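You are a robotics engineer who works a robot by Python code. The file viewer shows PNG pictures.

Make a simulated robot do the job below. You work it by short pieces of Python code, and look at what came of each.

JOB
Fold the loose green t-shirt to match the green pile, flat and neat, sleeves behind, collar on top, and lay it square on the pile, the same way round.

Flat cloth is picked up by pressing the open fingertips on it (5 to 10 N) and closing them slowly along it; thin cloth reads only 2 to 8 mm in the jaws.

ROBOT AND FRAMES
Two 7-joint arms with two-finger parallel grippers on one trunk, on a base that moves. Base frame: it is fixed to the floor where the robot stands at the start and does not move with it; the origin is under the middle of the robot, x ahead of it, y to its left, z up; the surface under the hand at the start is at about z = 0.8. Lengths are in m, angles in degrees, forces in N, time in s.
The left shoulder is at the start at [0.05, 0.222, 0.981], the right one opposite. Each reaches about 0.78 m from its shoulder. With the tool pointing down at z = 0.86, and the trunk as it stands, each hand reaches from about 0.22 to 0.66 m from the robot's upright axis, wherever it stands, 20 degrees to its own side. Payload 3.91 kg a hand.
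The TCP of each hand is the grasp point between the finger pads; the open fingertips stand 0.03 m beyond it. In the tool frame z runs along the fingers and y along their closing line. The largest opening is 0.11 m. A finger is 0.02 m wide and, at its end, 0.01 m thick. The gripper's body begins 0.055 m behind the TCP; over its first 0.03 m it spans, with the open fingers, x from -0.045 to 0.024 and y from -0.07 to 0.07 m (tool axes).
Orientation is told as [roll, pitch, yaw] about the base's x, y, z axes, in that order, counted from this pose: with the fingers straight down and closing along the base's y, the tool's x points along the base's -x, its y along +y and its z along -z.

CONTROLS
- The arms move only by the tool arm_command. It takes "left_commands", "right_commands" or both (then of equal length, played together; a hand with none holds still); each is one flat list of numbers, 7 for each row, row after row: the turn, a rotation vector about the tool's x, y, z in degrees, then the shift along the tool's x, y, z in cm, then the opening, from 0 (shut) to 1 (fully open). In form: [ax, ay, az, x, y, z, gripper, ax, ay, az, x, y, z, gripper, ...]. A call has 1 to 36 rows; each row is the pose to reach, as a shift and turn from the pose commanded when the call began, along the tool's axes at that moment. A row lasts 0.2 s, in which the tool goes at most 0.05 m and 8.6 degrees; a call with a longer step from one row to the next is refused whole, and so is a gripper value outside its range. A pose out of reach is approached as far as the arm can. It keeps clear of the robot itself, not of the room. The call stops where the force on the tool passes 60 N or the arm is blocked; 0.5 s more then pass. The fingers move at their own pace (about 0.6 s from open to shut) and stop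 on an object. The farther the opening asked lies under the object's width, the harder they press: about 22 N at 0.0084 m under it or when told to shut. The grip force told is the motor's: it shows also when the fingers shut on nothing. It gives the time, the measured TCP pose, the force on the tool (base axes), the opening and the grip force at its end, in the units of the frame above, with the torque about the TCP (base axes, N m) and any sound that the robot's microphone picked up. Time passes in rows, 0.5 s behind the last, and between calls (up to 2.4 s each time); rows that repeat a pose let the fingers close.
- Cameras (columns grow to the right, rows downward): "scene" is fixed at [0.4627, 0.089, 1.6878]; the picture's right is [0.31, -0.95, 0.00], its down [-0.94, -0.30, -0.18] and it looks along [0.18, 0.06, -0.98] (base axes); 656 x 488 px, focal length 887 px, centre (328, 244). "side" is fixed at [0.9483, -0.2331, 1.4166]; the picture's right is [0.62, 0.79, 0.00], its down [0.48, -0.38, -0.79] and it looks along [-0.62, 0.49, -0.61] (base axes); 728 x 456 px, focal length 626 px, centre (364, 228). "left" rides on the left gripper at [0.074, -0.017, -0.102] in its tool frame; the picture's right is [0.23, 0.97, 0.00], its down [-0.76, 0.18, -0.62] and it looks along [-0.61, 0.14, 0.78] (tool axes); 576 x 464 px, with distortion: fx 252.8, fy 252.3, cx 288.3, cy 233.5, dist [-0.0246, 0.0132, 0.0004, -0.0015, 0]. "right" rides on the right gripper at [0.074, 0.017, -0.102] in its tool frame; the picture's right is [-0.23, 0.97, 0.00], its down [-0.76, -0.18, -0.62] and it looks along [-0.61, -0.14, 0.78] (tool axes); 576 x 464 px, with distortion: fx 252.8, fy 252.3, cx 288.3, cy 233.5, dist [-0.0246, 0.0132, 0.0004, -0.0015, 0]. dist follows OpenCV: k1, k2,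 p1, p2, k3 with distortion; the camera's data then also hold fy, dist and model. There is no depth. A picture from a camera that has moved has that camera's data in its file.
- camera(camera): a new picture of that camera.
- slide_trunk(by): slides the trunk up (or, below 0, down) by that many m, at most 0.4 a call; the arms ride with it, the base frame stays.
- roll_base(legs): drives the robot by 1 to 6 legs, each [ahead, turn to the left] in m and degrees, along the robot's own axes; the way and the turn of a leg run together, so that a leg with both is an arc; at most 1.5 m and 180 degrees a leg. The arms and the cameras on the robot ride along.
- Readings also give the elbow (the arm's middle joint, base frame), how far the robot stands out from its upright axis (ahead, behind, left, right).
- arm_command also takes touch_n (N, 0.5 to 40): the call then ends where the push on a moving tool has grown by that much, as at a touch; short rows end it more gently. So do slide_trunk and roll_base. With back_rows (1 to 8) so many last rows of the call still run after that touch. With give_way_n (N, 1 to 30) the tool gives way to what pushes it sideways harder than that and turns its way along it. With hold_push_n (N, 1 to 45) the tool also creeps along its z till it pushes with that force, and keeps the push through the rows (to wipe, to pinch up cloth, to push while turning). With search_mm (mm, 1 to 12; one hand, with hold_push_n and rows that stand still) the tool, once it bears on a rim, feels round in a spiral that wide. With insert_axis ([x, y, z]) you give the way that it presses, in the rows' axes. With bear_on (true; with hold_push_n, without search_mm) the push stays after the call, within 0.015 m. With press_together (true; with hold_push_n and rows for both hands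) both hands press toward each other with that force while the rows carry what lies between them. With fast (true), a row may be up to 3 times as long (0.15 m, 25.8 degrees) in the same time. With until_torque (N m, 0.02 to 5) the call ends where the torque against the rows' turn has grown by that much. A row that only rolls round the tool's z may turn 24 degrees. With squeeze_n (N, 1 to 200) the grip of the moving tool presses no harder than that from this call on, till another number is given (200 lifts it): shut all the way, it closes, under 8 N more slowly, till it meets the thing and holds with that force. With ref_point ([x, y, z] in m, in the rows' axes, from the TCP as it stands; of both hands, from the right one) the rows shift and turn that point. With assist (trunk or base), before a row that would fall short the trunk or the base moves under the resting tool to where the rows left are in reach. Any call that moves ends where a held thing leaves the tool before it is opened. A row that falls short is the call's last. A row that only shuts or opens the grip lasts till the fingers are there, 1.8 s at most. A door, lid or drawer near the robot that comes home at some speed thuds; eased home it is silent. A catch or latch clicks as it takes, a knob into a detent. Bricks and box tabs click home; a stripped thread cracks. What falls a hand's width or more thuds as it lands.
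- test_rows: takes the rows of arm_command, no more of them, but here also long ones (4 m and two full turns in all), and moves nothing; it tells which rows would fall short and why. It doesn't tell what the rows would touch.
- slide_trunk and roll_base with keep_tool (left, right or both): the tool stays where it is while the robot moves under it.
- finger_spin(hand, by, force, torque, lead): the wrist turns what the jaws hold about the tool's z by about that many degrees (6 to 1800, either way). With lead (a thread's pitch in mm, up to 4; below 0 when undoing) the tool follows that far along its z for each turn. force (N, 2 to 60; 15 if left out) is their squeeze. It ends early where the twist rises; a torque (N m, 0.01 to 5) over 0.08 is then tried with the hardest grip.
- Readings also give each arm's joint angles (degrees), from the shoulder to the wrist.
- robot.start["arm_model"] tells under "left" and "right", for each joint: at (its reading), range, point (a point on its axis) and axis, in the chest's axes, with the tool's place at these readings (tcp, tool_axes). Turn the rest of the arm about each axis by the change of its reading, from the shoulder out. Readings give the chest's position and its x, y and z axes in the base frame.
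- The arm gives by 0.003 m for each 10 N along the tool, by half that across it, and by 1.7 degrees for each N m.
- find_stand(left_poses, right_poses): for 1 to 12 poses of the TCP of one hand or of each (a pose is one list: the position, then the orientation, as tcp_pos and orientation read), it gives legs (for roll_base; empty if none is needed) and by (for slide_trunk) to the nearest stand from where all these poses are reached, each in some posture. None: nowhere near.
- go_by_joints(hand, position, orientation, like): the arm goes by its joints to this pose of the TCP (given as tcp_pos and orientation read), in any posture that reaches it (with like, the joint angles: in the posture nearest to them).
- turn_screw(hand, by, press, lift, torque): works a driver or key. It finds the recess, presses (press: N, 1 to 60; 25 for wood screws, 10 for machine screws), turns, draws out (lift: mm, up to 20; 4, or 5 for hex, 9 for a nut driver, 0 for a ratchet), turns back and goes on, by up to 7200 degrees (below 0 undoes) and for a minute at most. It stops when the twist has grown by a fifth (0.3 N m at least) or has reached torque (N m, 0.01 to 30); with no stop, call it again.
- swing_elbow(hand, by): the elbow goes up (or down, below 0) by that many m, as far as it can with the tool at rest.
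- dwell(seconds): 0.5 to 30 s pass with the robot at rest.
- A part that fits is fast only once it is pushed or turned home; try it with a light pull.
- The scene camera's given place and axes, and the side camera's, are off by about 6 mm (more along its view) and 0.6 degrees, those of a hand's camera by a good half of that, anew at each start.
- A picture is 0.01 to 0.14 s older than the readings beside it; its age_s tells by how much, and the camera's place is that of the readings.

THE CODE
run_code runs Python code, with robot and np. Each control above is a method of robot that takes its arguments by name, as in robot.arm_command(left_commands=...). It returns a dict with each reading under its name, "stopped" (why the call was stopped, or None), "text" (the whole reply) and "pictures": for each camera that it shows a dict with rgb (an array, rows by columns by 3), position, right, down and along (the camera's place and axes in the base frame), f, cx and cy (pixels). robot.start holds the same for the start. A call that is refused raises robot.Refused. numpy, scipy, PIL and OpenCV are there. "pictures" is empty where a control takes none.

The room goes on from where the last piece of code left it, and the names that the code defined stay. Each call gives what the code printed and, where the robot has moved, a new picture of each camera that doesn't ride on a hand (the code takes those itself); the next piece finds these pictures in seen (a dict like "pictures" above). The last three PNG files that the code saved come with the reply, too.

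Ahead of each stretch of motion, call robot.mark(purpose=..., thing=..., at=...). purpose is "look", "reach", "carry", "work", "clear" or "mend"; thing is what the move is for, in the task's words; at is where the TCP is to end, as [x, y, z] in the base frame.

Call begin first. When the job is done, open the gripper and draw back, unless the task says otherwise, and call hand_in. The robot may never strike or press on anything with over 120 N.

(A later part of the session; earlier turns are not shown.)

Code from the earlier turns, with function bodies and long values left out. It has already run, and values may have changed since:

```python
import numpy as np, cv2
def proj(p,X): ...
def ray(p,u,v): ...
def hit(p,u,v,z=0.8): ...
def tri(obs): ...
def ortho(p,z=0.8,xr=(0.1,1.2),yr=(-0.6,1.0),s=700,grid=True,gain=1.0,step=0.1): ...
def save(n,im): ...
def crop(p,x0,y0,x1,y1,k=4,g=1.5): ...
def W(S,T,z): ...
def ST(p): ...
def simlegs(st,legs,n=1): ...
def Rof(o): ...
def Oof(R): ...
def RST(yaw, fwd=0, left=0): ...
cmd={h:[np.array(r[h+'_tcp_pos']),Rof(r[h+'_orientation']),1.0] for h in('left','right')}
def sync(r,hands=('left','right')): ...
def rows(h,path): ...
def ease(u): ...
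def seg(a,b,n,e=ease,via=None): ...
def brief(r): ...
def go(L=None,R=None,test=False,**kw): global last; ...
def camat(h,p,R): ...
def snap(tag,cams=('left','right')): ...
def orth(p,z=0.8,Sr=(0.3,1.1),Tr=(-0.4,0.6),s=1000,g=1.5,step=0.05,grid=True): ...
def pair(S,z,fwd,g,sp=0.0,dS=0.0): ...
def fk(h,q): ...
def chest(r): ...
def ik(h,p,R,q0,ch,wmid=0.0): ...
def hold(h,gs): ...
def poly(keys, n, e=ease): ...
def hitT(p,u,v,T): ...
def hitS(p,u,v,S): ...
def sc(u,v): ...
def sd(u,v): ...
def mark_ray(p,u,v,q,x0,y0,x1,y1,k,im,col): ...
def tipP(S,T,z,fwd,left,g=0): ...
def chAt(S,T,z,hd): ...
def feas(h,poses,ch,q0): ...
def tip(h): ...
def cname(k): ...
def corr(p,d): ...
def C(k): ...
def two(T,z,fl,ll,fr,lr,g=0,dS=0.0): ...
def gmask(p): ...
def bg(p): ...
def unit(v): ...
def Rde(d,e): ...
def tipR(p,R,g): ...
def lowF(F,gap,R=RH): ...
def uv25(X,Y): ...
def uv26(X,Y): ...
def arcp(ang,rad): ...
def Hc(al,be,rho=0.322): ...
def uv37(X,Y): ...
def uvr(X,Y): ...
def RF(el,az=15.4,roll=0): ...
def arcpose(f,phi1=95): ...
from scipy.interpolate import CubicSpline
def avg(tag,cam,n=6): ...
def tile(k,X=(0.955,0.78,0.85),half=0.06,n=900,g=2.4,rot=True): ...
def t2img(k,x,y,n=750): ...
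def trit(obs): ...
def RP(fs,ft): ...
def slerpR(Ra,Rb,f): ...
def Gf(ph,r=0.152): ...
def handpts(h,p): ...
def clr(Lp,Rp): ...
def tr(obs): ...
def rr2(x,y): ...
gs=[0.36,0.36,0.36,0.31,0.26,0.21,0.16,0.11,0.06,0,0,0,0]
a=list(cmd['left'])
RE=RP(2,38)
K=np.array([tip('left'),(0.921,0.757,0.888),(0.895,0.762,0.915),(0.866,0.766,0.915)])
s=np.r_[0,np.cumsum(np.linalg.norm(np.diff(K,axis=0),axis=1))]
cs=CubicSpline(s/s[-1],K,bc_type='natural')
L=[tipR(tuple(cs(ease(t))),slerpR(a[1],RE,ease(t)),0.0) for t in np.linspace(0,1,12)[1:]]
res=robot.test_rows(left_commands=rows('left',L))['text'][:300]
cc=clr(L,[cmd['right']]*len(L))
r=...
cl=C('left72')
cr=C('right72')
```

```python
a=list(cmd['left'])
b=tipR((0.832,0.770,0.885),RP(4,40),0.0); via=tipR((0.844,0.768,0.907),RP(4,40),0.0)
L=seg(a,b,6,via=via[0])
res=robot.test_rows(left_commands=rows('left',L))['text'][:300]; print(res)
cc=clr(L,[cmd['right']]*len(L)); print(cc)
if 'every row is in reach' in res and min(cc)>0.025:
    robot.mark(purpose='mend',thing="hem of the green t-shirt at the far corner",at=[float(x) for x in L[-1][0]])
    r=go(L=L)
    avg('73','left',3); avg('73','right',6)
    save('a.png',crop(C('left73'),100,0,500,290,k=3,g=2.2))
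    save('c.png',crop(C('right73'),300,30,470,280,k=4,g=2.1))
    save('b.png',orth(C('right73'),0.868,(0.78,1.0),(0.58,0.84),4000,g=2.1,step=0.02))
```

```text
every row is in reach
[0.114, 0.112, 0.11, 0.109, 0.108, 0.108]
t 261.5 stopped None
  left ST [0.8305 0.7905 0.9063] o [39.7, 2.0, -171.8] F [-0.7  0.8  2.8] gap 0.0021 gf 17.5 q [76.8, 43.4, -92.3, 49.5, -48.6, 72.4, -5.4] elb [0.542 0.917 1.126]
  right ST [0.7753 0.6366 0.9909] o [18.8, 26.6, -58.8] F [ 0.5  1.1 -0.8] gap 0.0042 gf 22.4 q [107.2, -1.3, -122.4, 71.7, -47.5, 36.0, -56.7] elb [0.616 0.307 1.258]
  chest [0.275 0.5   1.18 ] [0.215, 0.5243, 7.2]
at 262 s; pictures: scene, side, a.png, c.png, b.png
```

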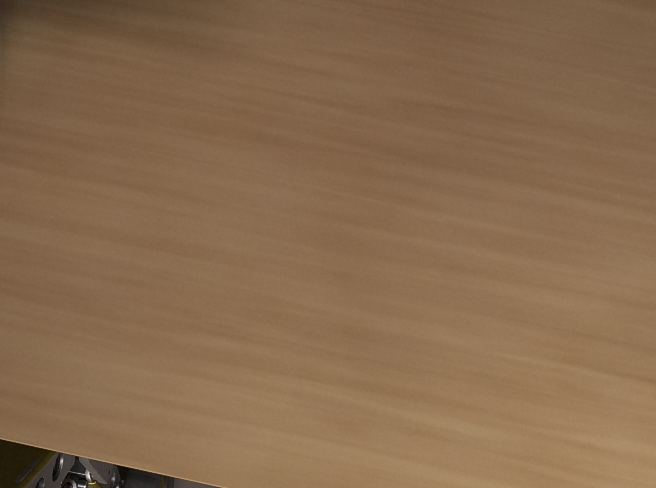

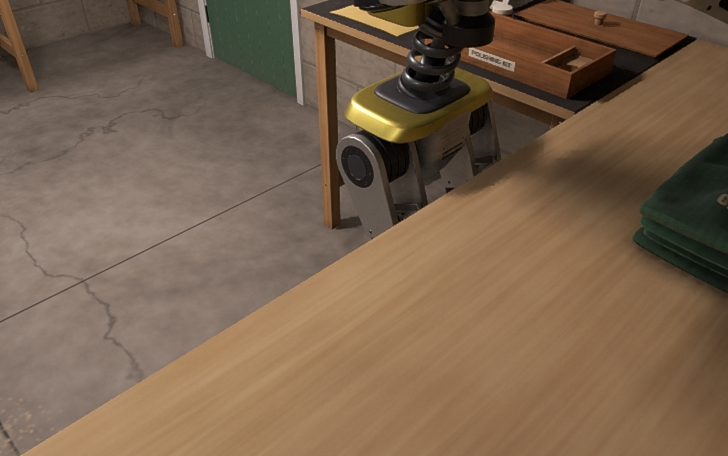

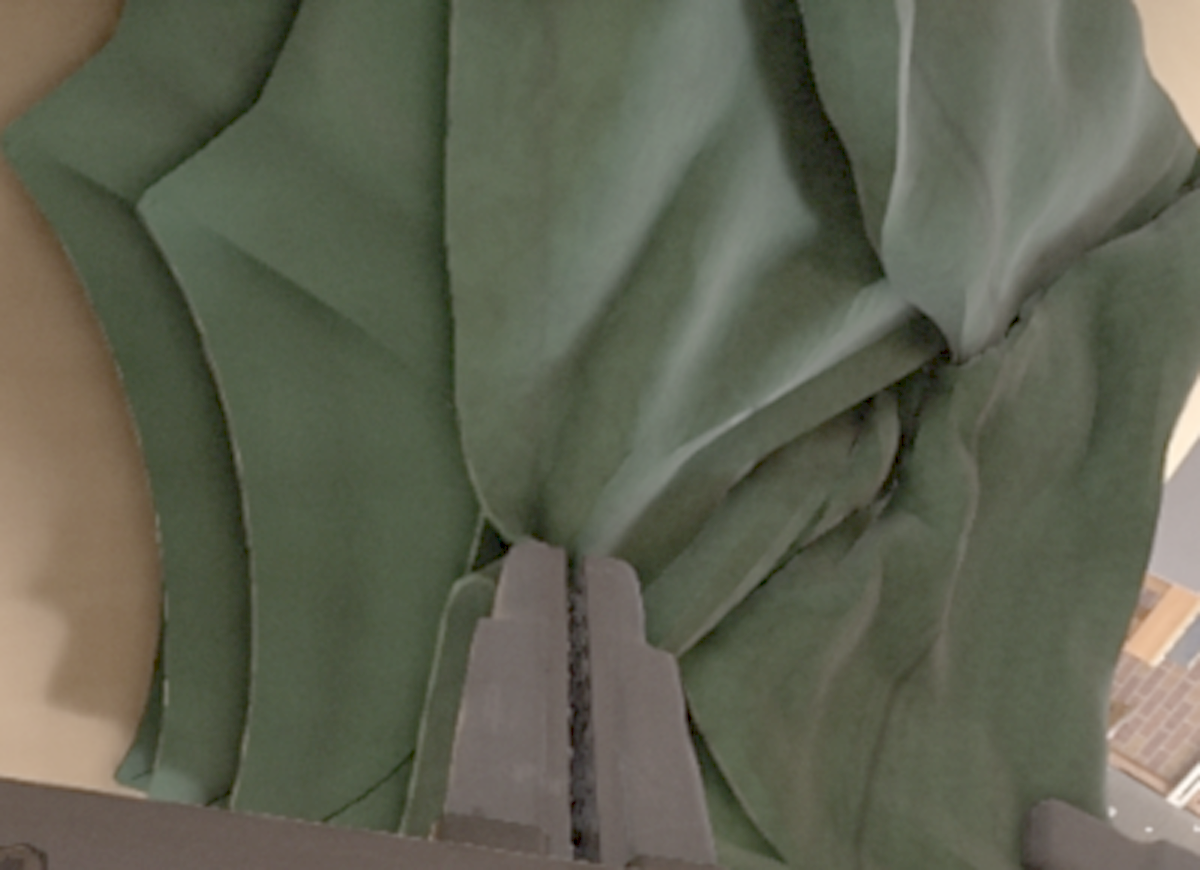

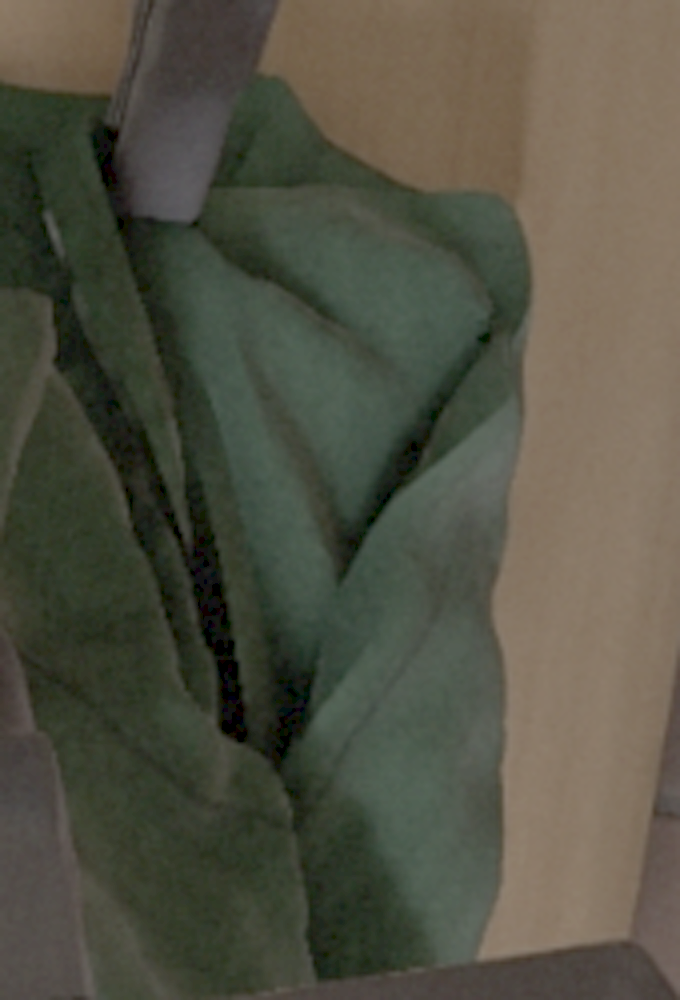

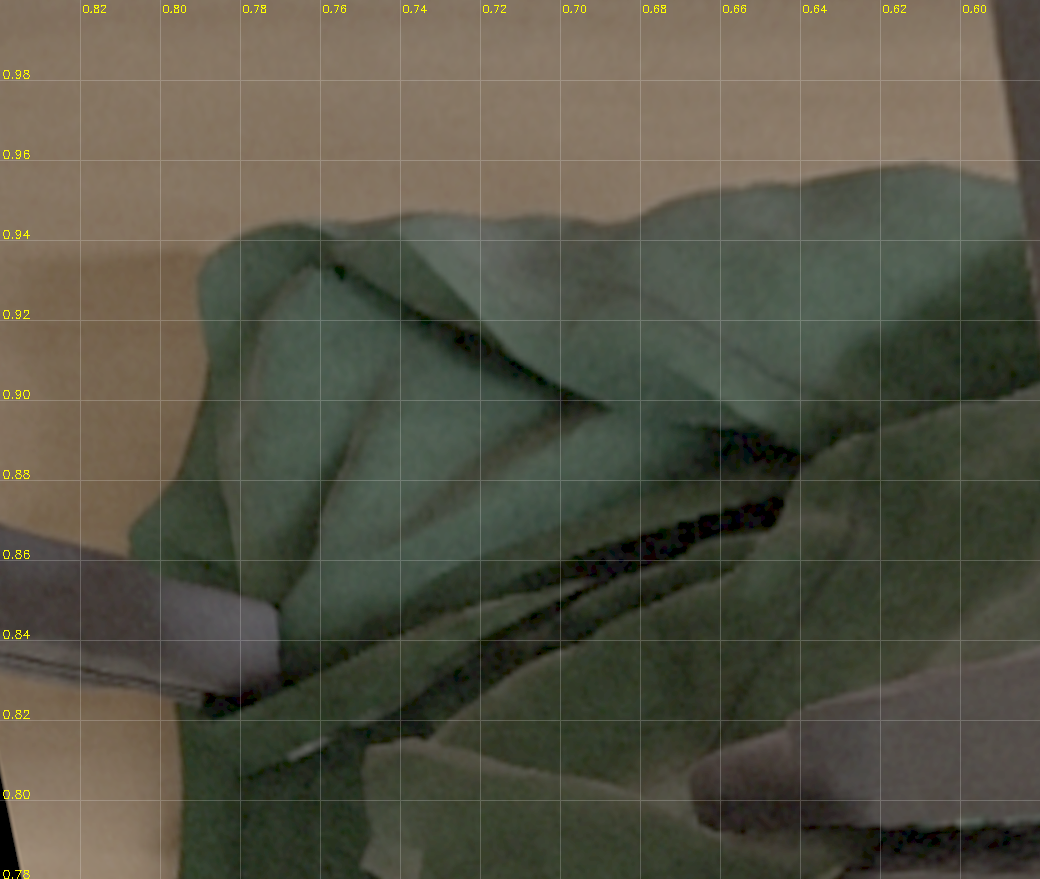

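```python
a=list(cmd['left']); dv=a[1][:,2]
RG=RP(21,12)
preK=tipR((0.935,0.785,0.895),RG,0.27)
k0=[a[0]-dv*0.003,a[1],0.2]; k1=[a[0]-dv*0.03+np.array([0.005,0,0.004]),a[1],0.25]
L=[[a[0].copy(),a[1],0.16],k0]+poly([k0,k1,tipR((0.89,0.79,0.92),slerpR(a[1],RG,0.55),0.27),preK],11)
res=robot.test_rows(left_commands=rows('left',L))['text'][:300]; print(res)
cc=clr(L,[cmd['right']]*len(L)); print(cc)
if 'every row is in reach' in res and min(cc)>0.025:
    robot.mark(purpose='mend',thing="flap corner of the green t-shirt",at=[float(x) for x in L[-1][0]])
    r=go(L=L)
    avg('74','left',4); avg('74','right',5)
    save('a.png',crop(C('left74'),150,60,576,290,k=3,g=2.2))
    save('c.png',crop(C('right74'),300,30,470,280,k=4,g=2.1))
    save('b.png',orth(C('left74'),0.862,(0.88,1.02),(0.58,0.84),4500,g=2.2,step=0.02))
```

```text
every row is in reach
[0.108, 0.11, 0.116, 0.12, 0.121, 0.125, 0.119, 0.113, 0.108, 0.102, 0.1, 0.1, 0.102]
t 270.3 stopped None
  left ST [0.9248 0.792  0.9205] o [12.3, 19.8, -169.4] F [-1.8  1.7  1.6] gap 0.0301 gf 0.1 q [86.3, 32.2, -103.4, 46.4, -74.0, 54.6, 11.8] elb [0.58  0.87  1.158]
  right ST [0.7752 0.6367 0.9909] o [18.8, 26.6, -58.7] F [ 1.4  1.2 -1.2] gap 0.0042 gf 21.9 q [107.3, -1.3, -122.4, 71.7, -47.5, 36.0, -56.7] elb [0.616 0.307 1.258]
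  chest [0.275 0.5   1.18 ] [0.215, 0.5243, 7.3]
at 270 s; pictures: scene, side, a.png, c.png, b.png
```

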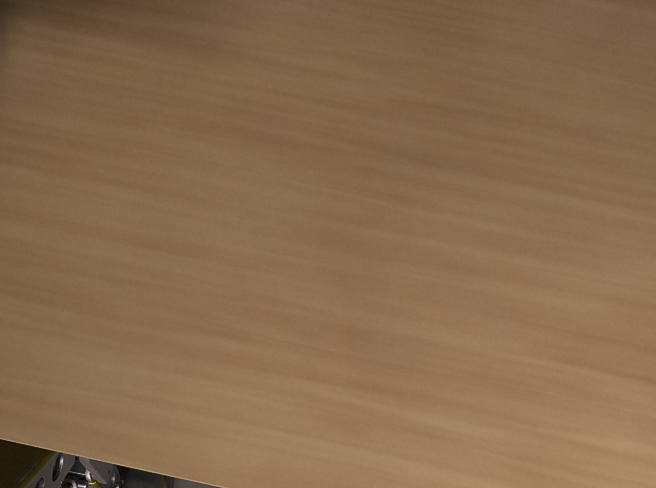

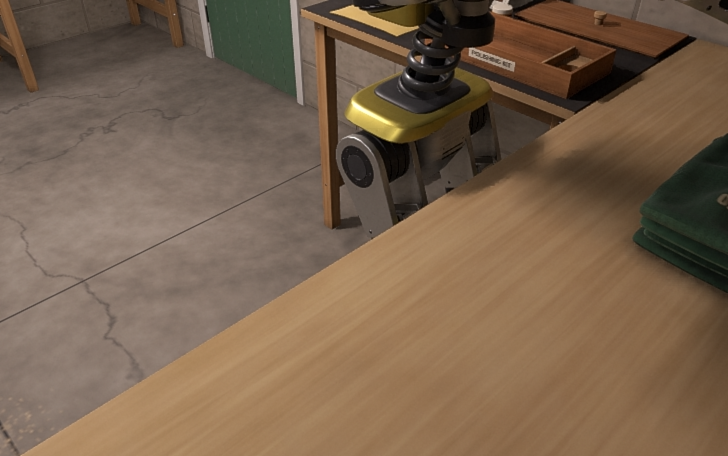

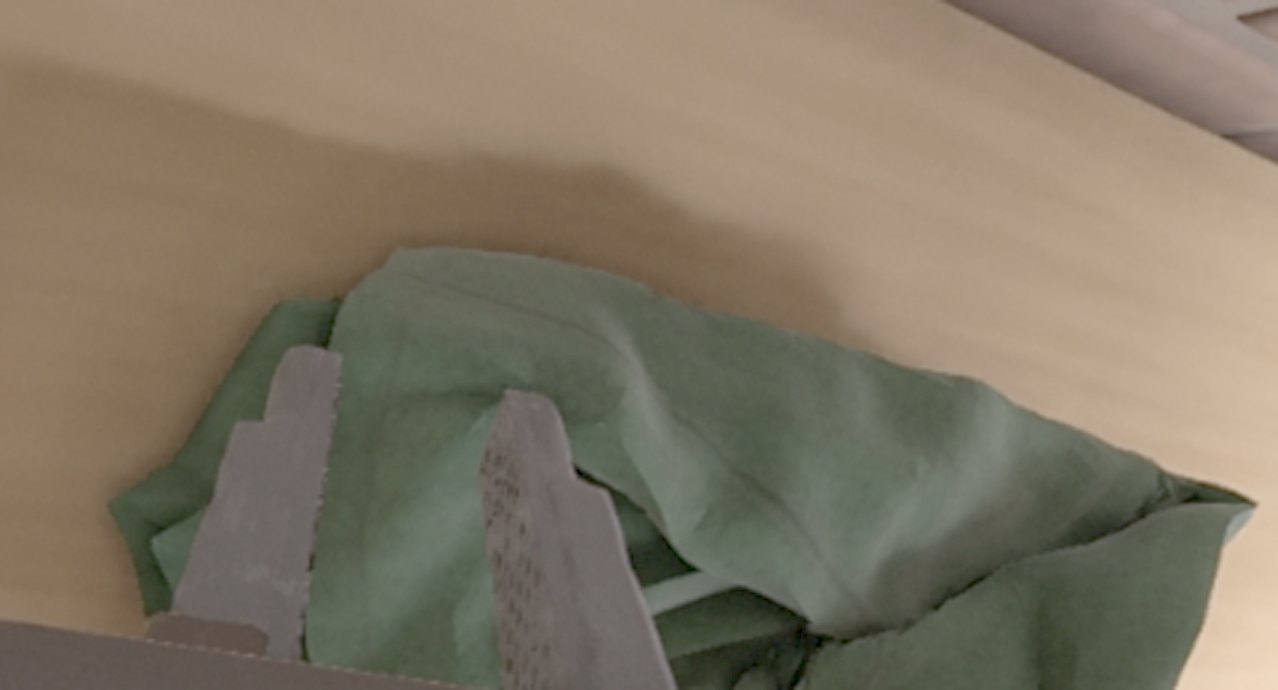

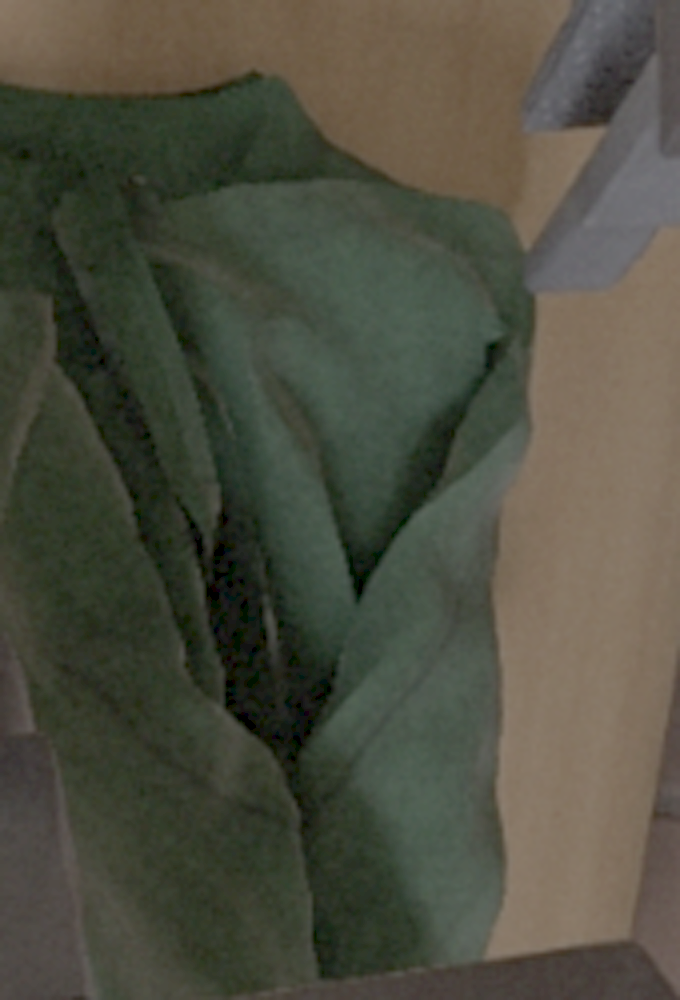

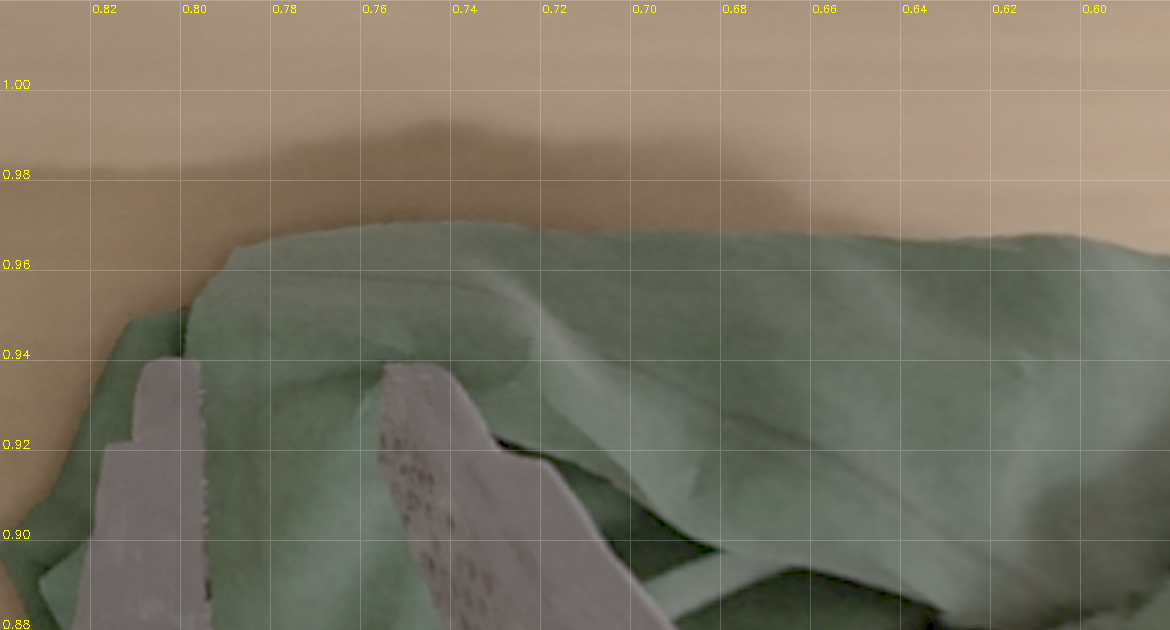

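```python
a=list(cmd['left']); b=tipR((0.942,0.7925,0.860),RG,0.23)
L=seg(a,b,6)+[b]
for g,z in [(0.18,0.8603),(0.13,0.8607),(0.08,0.8612),(0.0,0.862),(0.0,0.8625),(0.0,0.864),(0.0,0.867),(0.0,0.872),(0.0,0.877)]:
    L.append(tipR((0.942,0.7925,z),RG,g))
res=robot.test_rows(left_commands=rows('left',L))['text'][:200];print(res)
robot.mark(purpose='mend',thing="flap corner of the green t-shirt",at=[float(x) for x in L[-1][0]])
r=go(L=L)
avg('75','left',3); avg('75','right',3)
save('a.png',crop(C('left75'),150,60,576,290,k=3,g=2.2))
save('c.png',crop(C('right75'),120,0,480,300,k=3,g=1.9))
```

```text
every row is in reach
t 274.8 stopped None
  left ST [0.9315 0.7994 0.9021] o [12.4, 20.0, -169.0] F [-0.9  1.7  2. ] gap 0.0021 gf 14.0 q [83.3, 29.7, -101.8, 39.9, -72.8, 54.0, 7.5] elb [0.585 0.859 1.144]
  right ST [0.7753 0.6366 0.991 ] o [18.8, 26.6, -58.7] F [ 1.4  1.2 -1.4] gap 0.0042 gf 21.6 q [107.3, -1.3, -122.4, 71.7, -47.5, 36.0, -56.7] elb [0.616 0.307 1.258]
  chest [0.275 0.5   1.18 ] [0.215, 0.5243, 7.3]
at 275 s; pictures: scene, side, a.png, c.png
```

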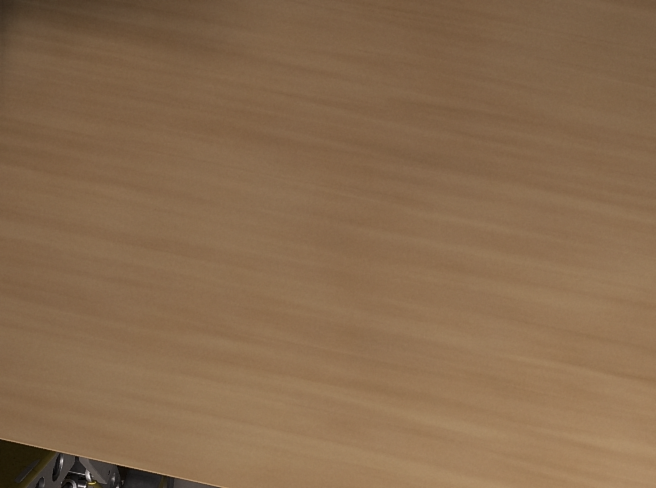

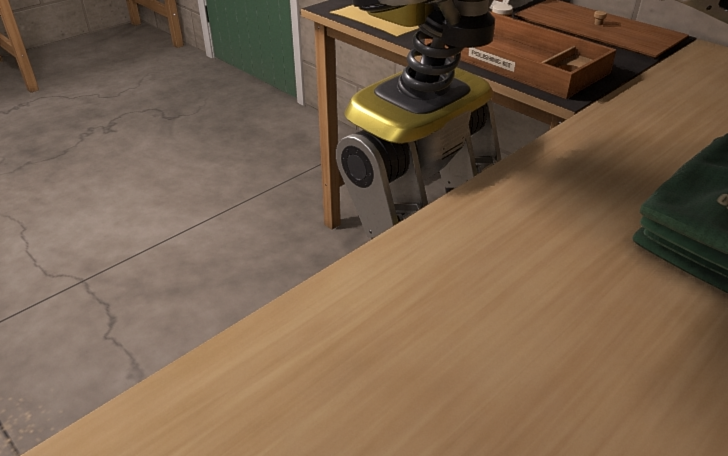

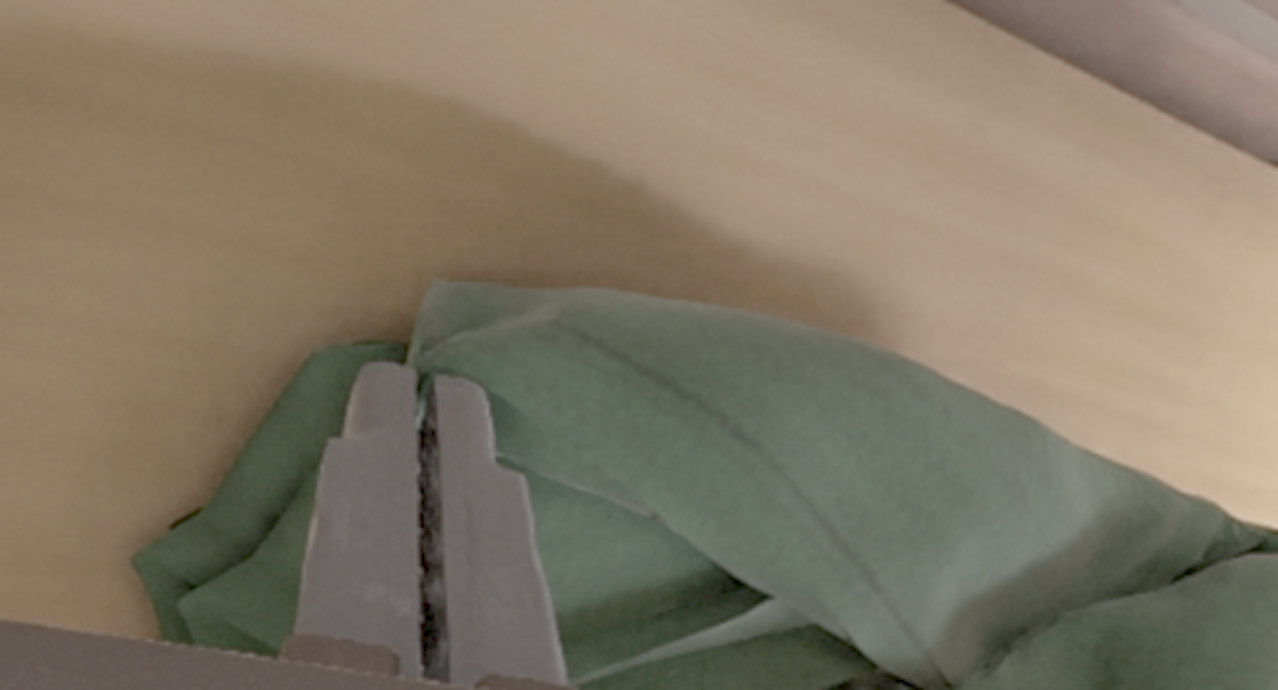

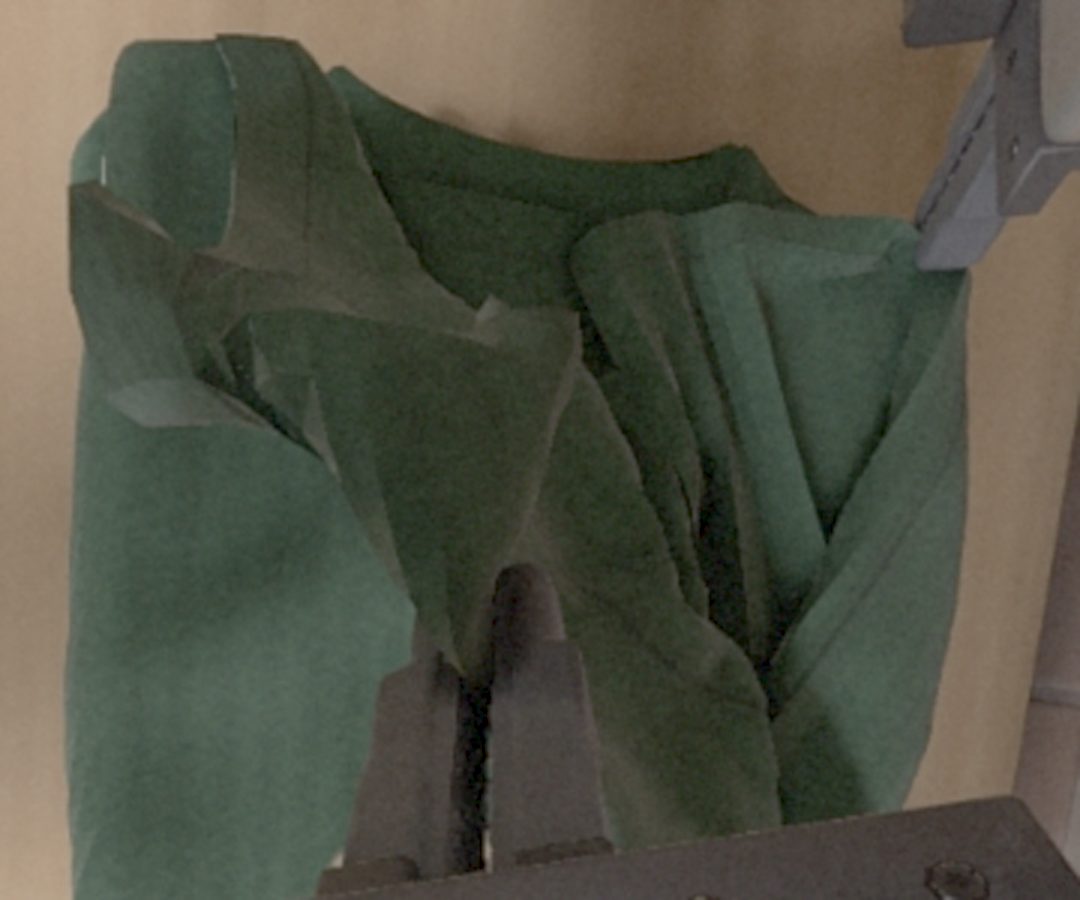

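```python
a=list(cmd['left'])
RO=RP(38,14)
b=tipR((1.008,0.760,0.958),RO,0.0); via=tipR((0.968,0.779,0.922),slerpR(a[1],RO,0.5),0.0)
L=seg(a,b,10,via=via[0])
res=robot.test_rows(left_commands=rows('left',L))['text'][:300]; print(res)
cc=clr(L,[cmd['right']]*len(L)); print(cc)
if 'every row is in reach' in res and min(cc)>0.025:
    robot.mark(purpose='mend',thing="flap corner of the green t-shirt",at=[float(x) for x in L[-1][0]])
    r=go(L=L)
    avg('76','left',3); avg('76','right',4)
    save('a.png',crop(C('left76'),100,60,576,300,k=2,g=2.2))
    save('c.png',crop(C('right76'),120,0,520,300,k=3,g=1.9))
```

```text
every row is in reach
[0.109, 0.11, 0.111, 0.114, 0.112, 0.108, 0.106, 0.105, 0.104, 0.105]
t 277.4 stopped None
  left ST [0.9904 0.7661 0.9784] o [16.7, 35.8, -163.6] F [-1.2  0.9  0.9] gap 0.0021 gf 13.6 q [89.2, 26.8, -103.6, 41.3, -75.8, 41.4, 15.5] elb [0.594 0.845 1.171]
  right ST [0.7753 0.6366 0.9909] o [18.8, 26.6, -58.7] F [ 1.4  0.8 -1.5] gap 0.0042 gf 22.6 q [107.3, -1.3, -122.4, 71.7, -47.4, 36.1, -56.7] elb [0.616 0.307 1.257]
  chest [0.275 0.5   1.179] [0.215, 0.5243, 7.2]
at 278 s; pictures: scene, side, a.png, c.png
```

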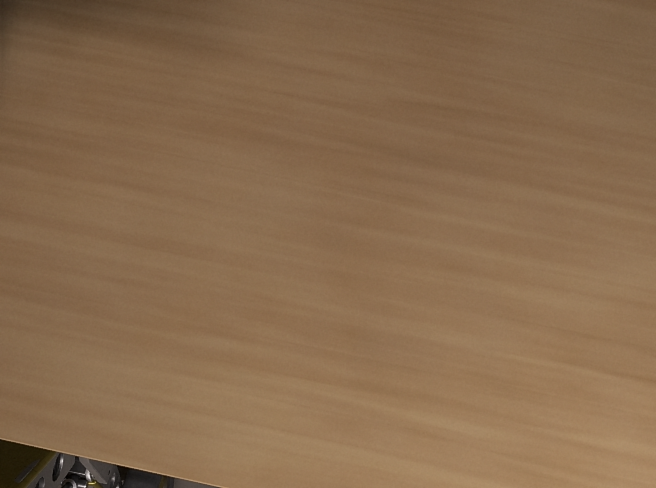

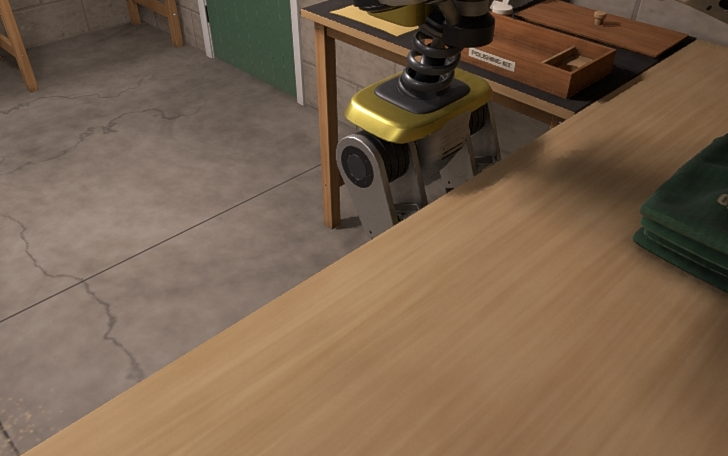

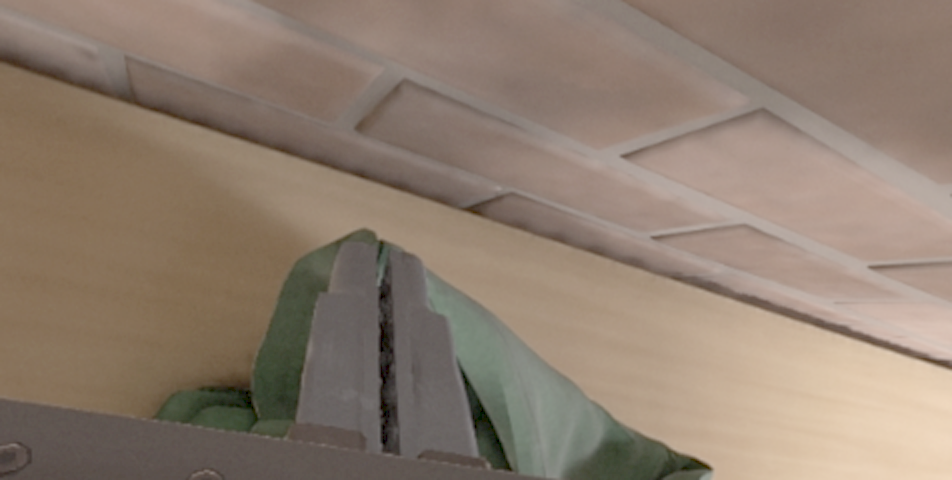

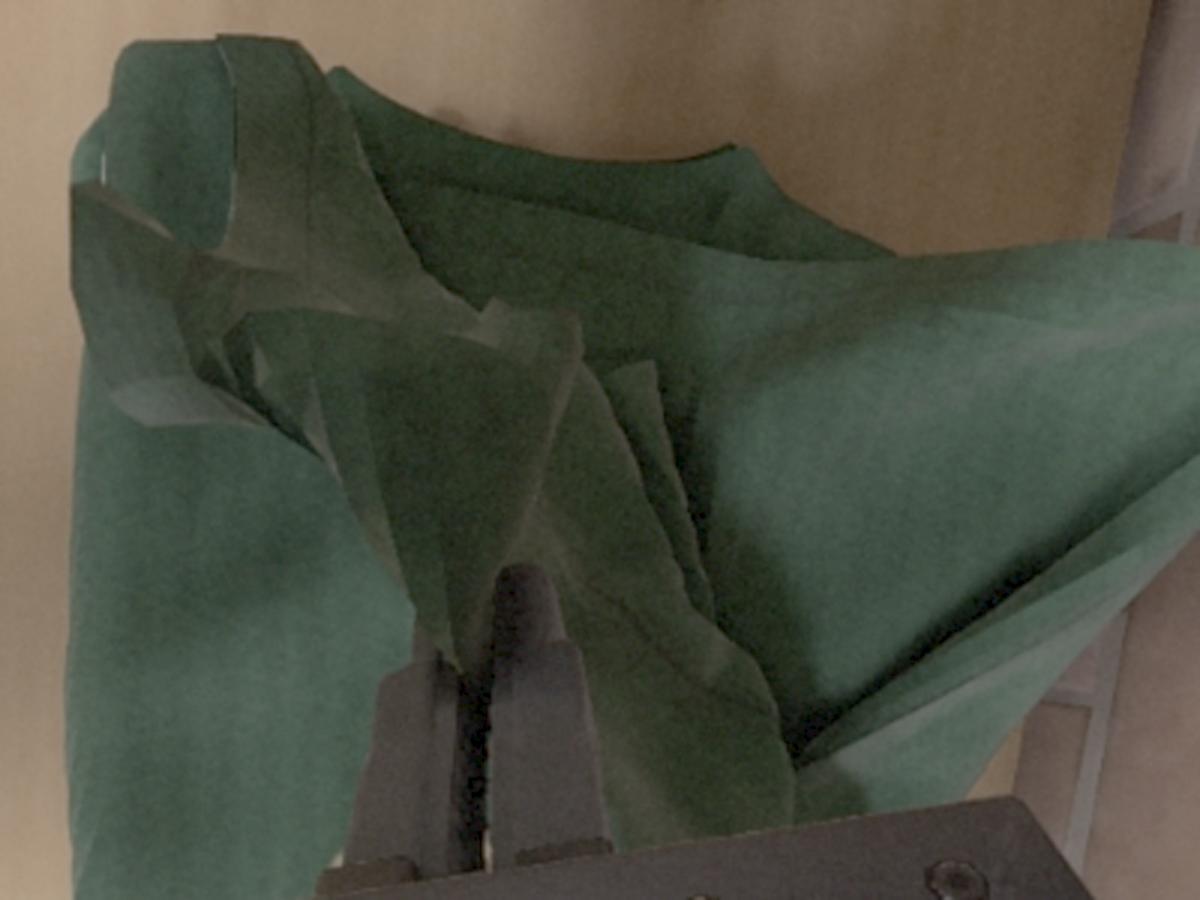

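```python
a=list(cmd['left'])
RE=RP(12,32)
K=np.array([tip('left'),(0.968,0.769,0.949),(0.925,0.776,0.927),(0.887,0.780,0.900),(0.864,0.782,0.880)])
s=np.r_[0,np.cumsum(np.linalg.norm(np.diff(K,axis=0),axis=1))]; cs=CubicSpline(s/s[-1],K,bc_type='natural')
L=[tipR(tuple(cs(ease(t))),slerpR(a[1],RE,ease(t)),0.0) for t in np.linspace(0,1,16)[1:]]
res=robot.test_rows(left_commands=rows('left',L))['text'][:300]; print(res)
cc=clr(L,[cmd['right']]*len(L)); print(cc)
if 'every row is in reach' in res and min(cc)>0.025:
    robot.mark(purpose='mend',thing="lower far flap of the green t-shirt",at=[float(x) for x in L[-1][0]])
    r=go(L=L)
    avg('77','left',3); avg('77','right',5)
    save('a.png',crop(C('left77'),100,0,576,290,k=2,g=2.2))
    save('c.png',crop(C('right77'),120,0,480,300,k=3,g=1.9))
    save('b.png',orth(C('left77'),0.865,(0.80,1.0),(0.48,0.84),3000,g=2.2,step=0.02))
```

```text
every row is in reach
[0.102, 0.1, 0.098, 0.097, 0.098, 0.1, 0.104, 0.105, 0.102, 0.1, 0.099, 0.099, 0.099, 0.1, 0.101]
t 281.2 stopped None
  left ST [0.8587 0.7984 0.9035] o [31.9, 8.3, -168.3] F [-0.2  0.6  1.7] gap 0.0021 gf 13.9 q [79.1, 42.6, -94.4, 51.1, -56.0, 63.9, -0.8] elb [0.547 0.914 1.134]
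  right ST [0.7753 0.6366 0.9908] o [18.8, 26.6, -58.7] F [ 1.4  0.7 -1.3] gap 0.0042 gf 22.0 q [107.3, -1.3, -122.4, 71.7, -47.4, 36.1, -56.7] elb [0.616 0.307 1.257]
  chest [0.275 0.5   1.179] [0.215, 0.5243, 7.3]
at 281 s; pictures: scene, side, a.png, c.png, b.png
```

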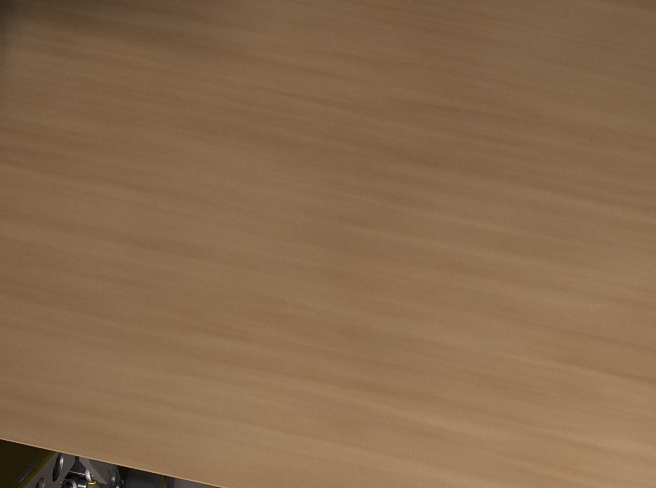

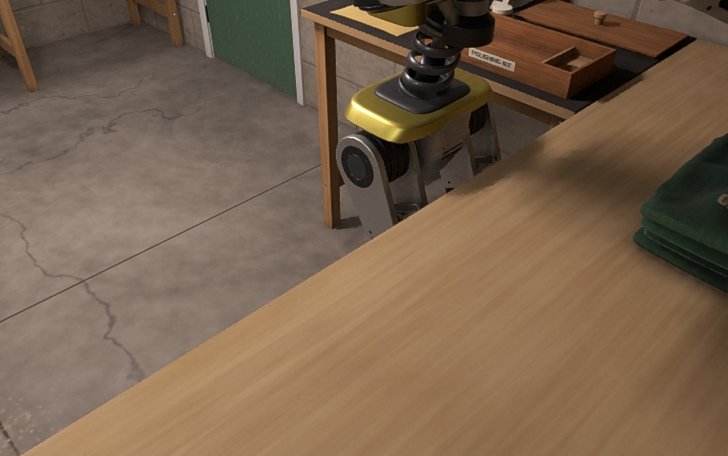

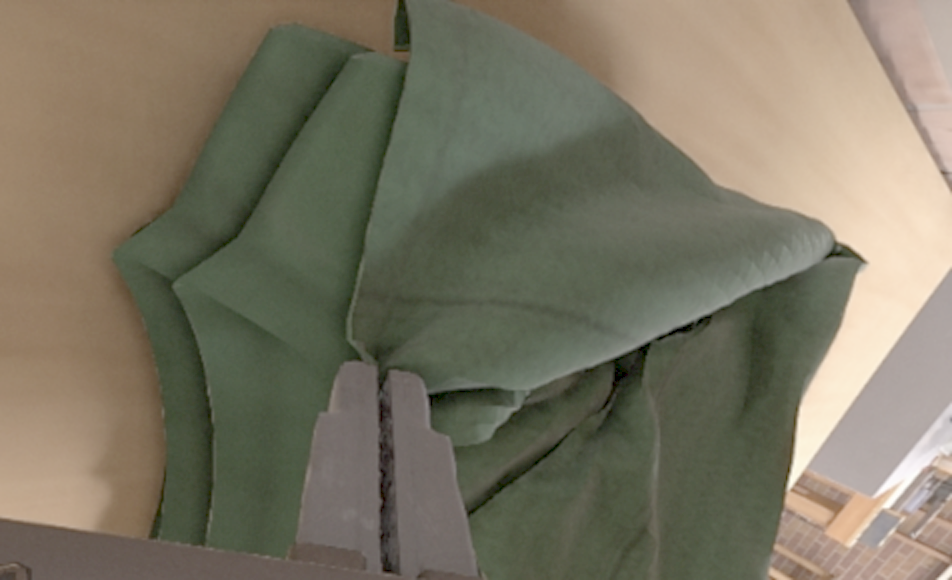

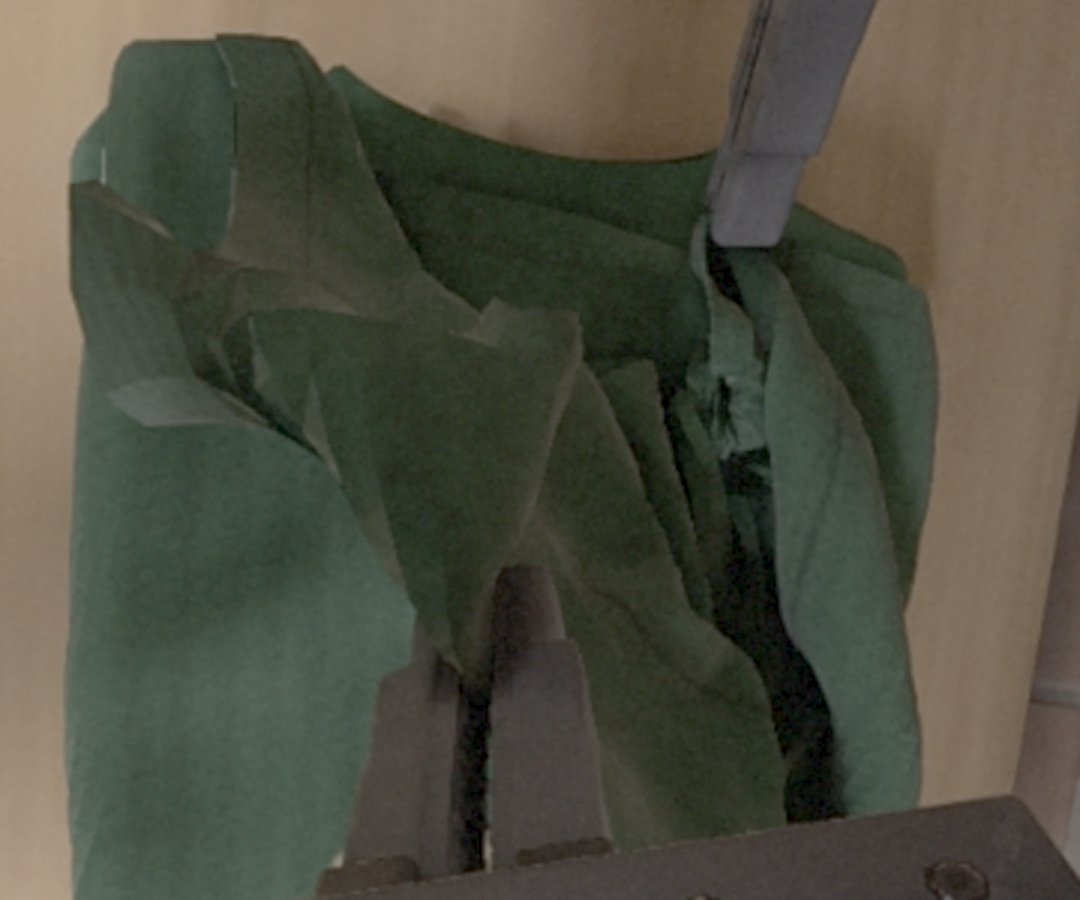

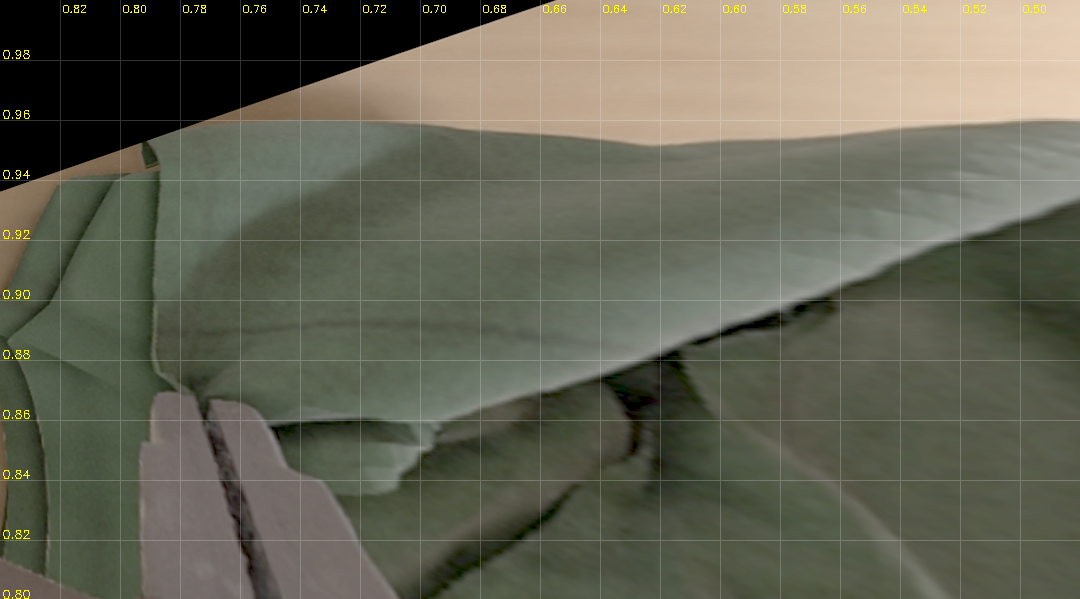

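```python
cl=C('left77'); cr=C('right77')
avg('77','right',8); cr=C('right77')
imr=crop(cr,330,60,450,285,k=5,g=2.2).copy()
cols={0.865:(255,0,0),0.875:(255,128,0),0.885:(255,255,0),0.895:(0,255,255),0.905:(255,0,255),0.915:(255,255,255)}
for (x,y) in [(380,298),(450,302),(520,309),(580,322),(625,340)]:
    out=[]
    for z,col in cols.items():
        Xs=ST(hit(cl,100+x/2,y/2,z)); out.append(np.round(Xs,3).tolist())
        uv=np.array(proj(cr,W(*Xs))).ravel(); cv2.circle(imr,(int((uv[0]-330)*5),int((uv[1]-60)*5)),3,col,-1)
    print((x,y),out)
save('a.png',imr)
save('b.png',crop(cl,260,80,560,270,k=4,g=2.3))
```

```text
(380, 298) [[0.889, 0.78, 0.865], [0.891, 0.787, 0.875], [0.893, 0.794, 0.885], [0.895, 0.802, 0.895], [0.897, 0.809, 0.905], [0.899, 0.817, 0.915]]
(450, 302) [[0.89, 0.752, 0.865], [0.892, 0.762, 0.875], [0.894, 0.771, 0.885], [0.896, 0.781, 0.895], [0.898, 0.791, 0.905], [0.9, 0.8, 0.915]]
(520, 309) [[0.891, 0.717, 0.865], [0.893, 0.73, 0.875], [0.895, 0.742, 0.885], [0.896, 0.755, 0.895], [0.898, 0.767, 0.905], [0.9, 0.78, 0.915]]
(580, 322) [[0.889, 0.678, 0.865], [0.891, 0.693, 0.875], [0.893, 0.709, 0.885], [0.895, 0.725, 0.895], [0.897, 0.741, 0.905], [0.899, 0.756, 0.915]]
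(625, 340) [[0.883, 0.637, 0.865], [0.886, 0.656, 0.875], [0.888, 0.675, 0.885], [0.891, 0.694, 0.895], [0.893, 0.713, 0.905], [0.896, 0.732, 0.915]]
at 281 s; pictures: a.png, b.png
```

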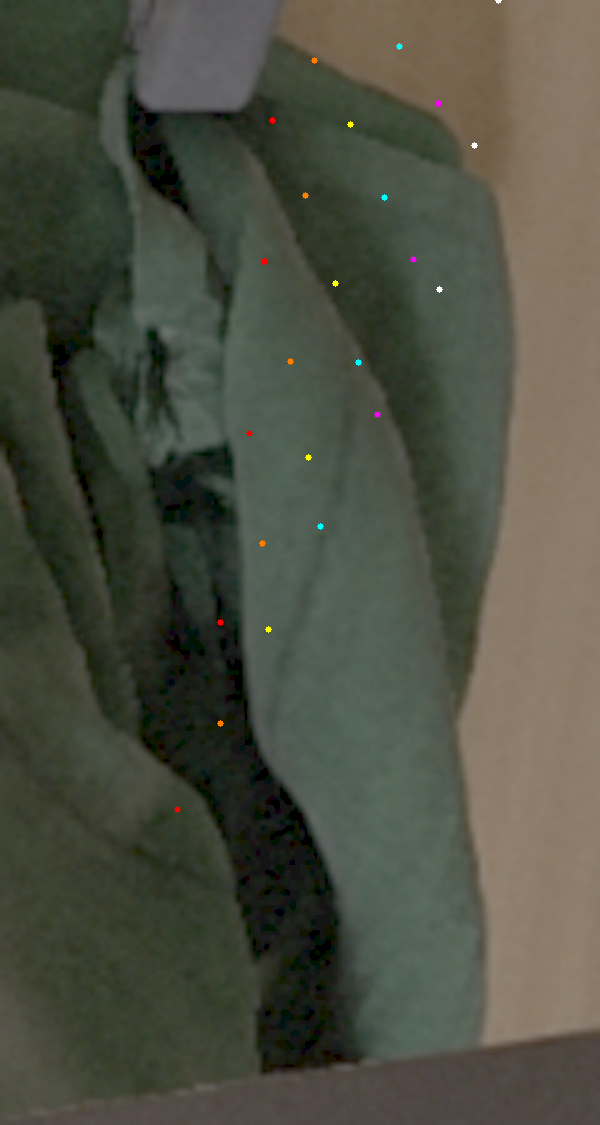

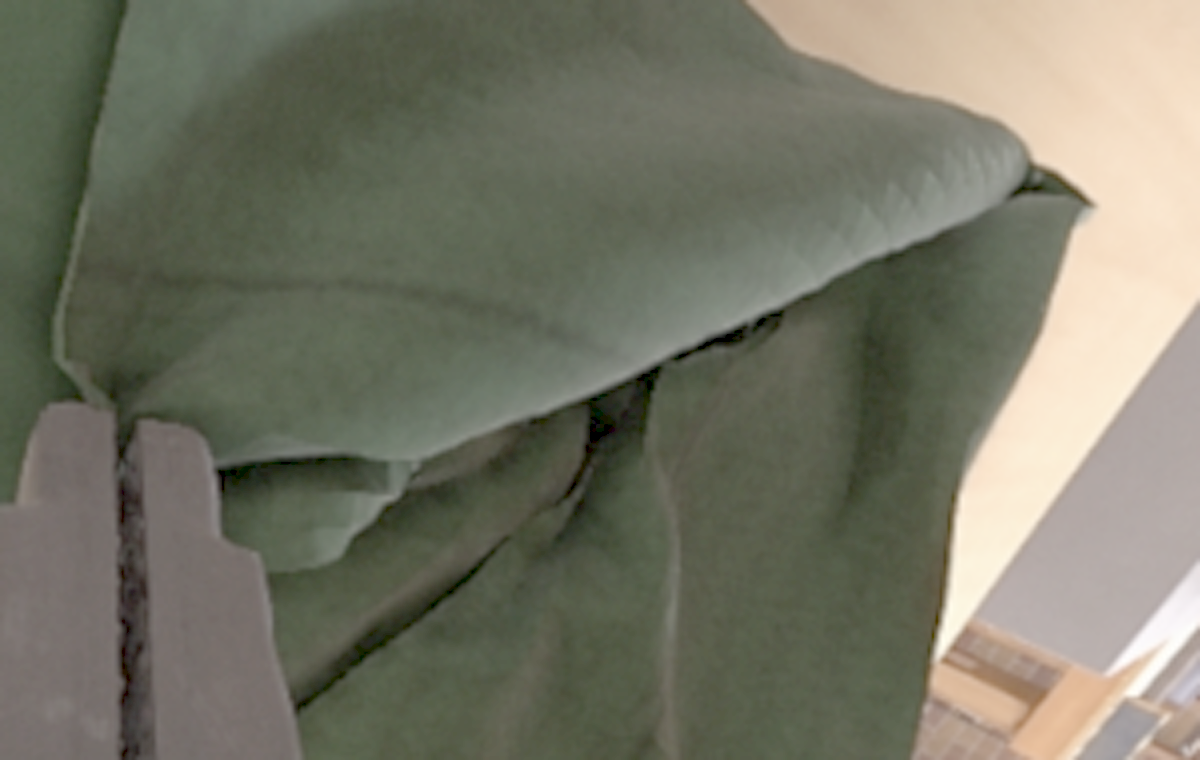

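```python
a=list(cmd['left'])
b=tipR((0.846,0.790,0.875),RP(14,32),0.0)
L=seg(a,b,5)
robot.mark(purpose='mend',thing="lower far flap of the green t-shirt",at=[float(x) for x in L[-1][0]])
r=go(L=L)
avg('78','left',3); avg('78','right',6)
save('a.png',crop(C('left78'),100,0,576,290,k=2,g=2.2))
save('c.png',crop(C('right78'),120,0,480,300,k=3,g=1.9))
```

```text
t 282.6 stopped None
  left ST [0.8401 0.8068 0.8985] o [32.3, 9.5, -167.1] F [-0.4 -0.3  1.5] gap 0.0021 gf 13.6 q [78.2, 48.4, -94.7, 59.8, -57.1, 59.5, 1.4] elb [0.525 0.937 1.134]
  right ST [0.7752 0.6366 0.9909] o [18.8, 26.6, -58.7] F [ 1.4  0.8 -1.3] gap 0.0042 gf 21.6 q [107.3, -1.3, -122.4, 71.7, -47.4, 36.1, -56.7] elb [0.616 0.307 1.257]
  chest [0.275 0.5   1.179] [0.215, 0.5243, 7.2]
at 283 s; pictures: scene, side, a.png, c.png
```

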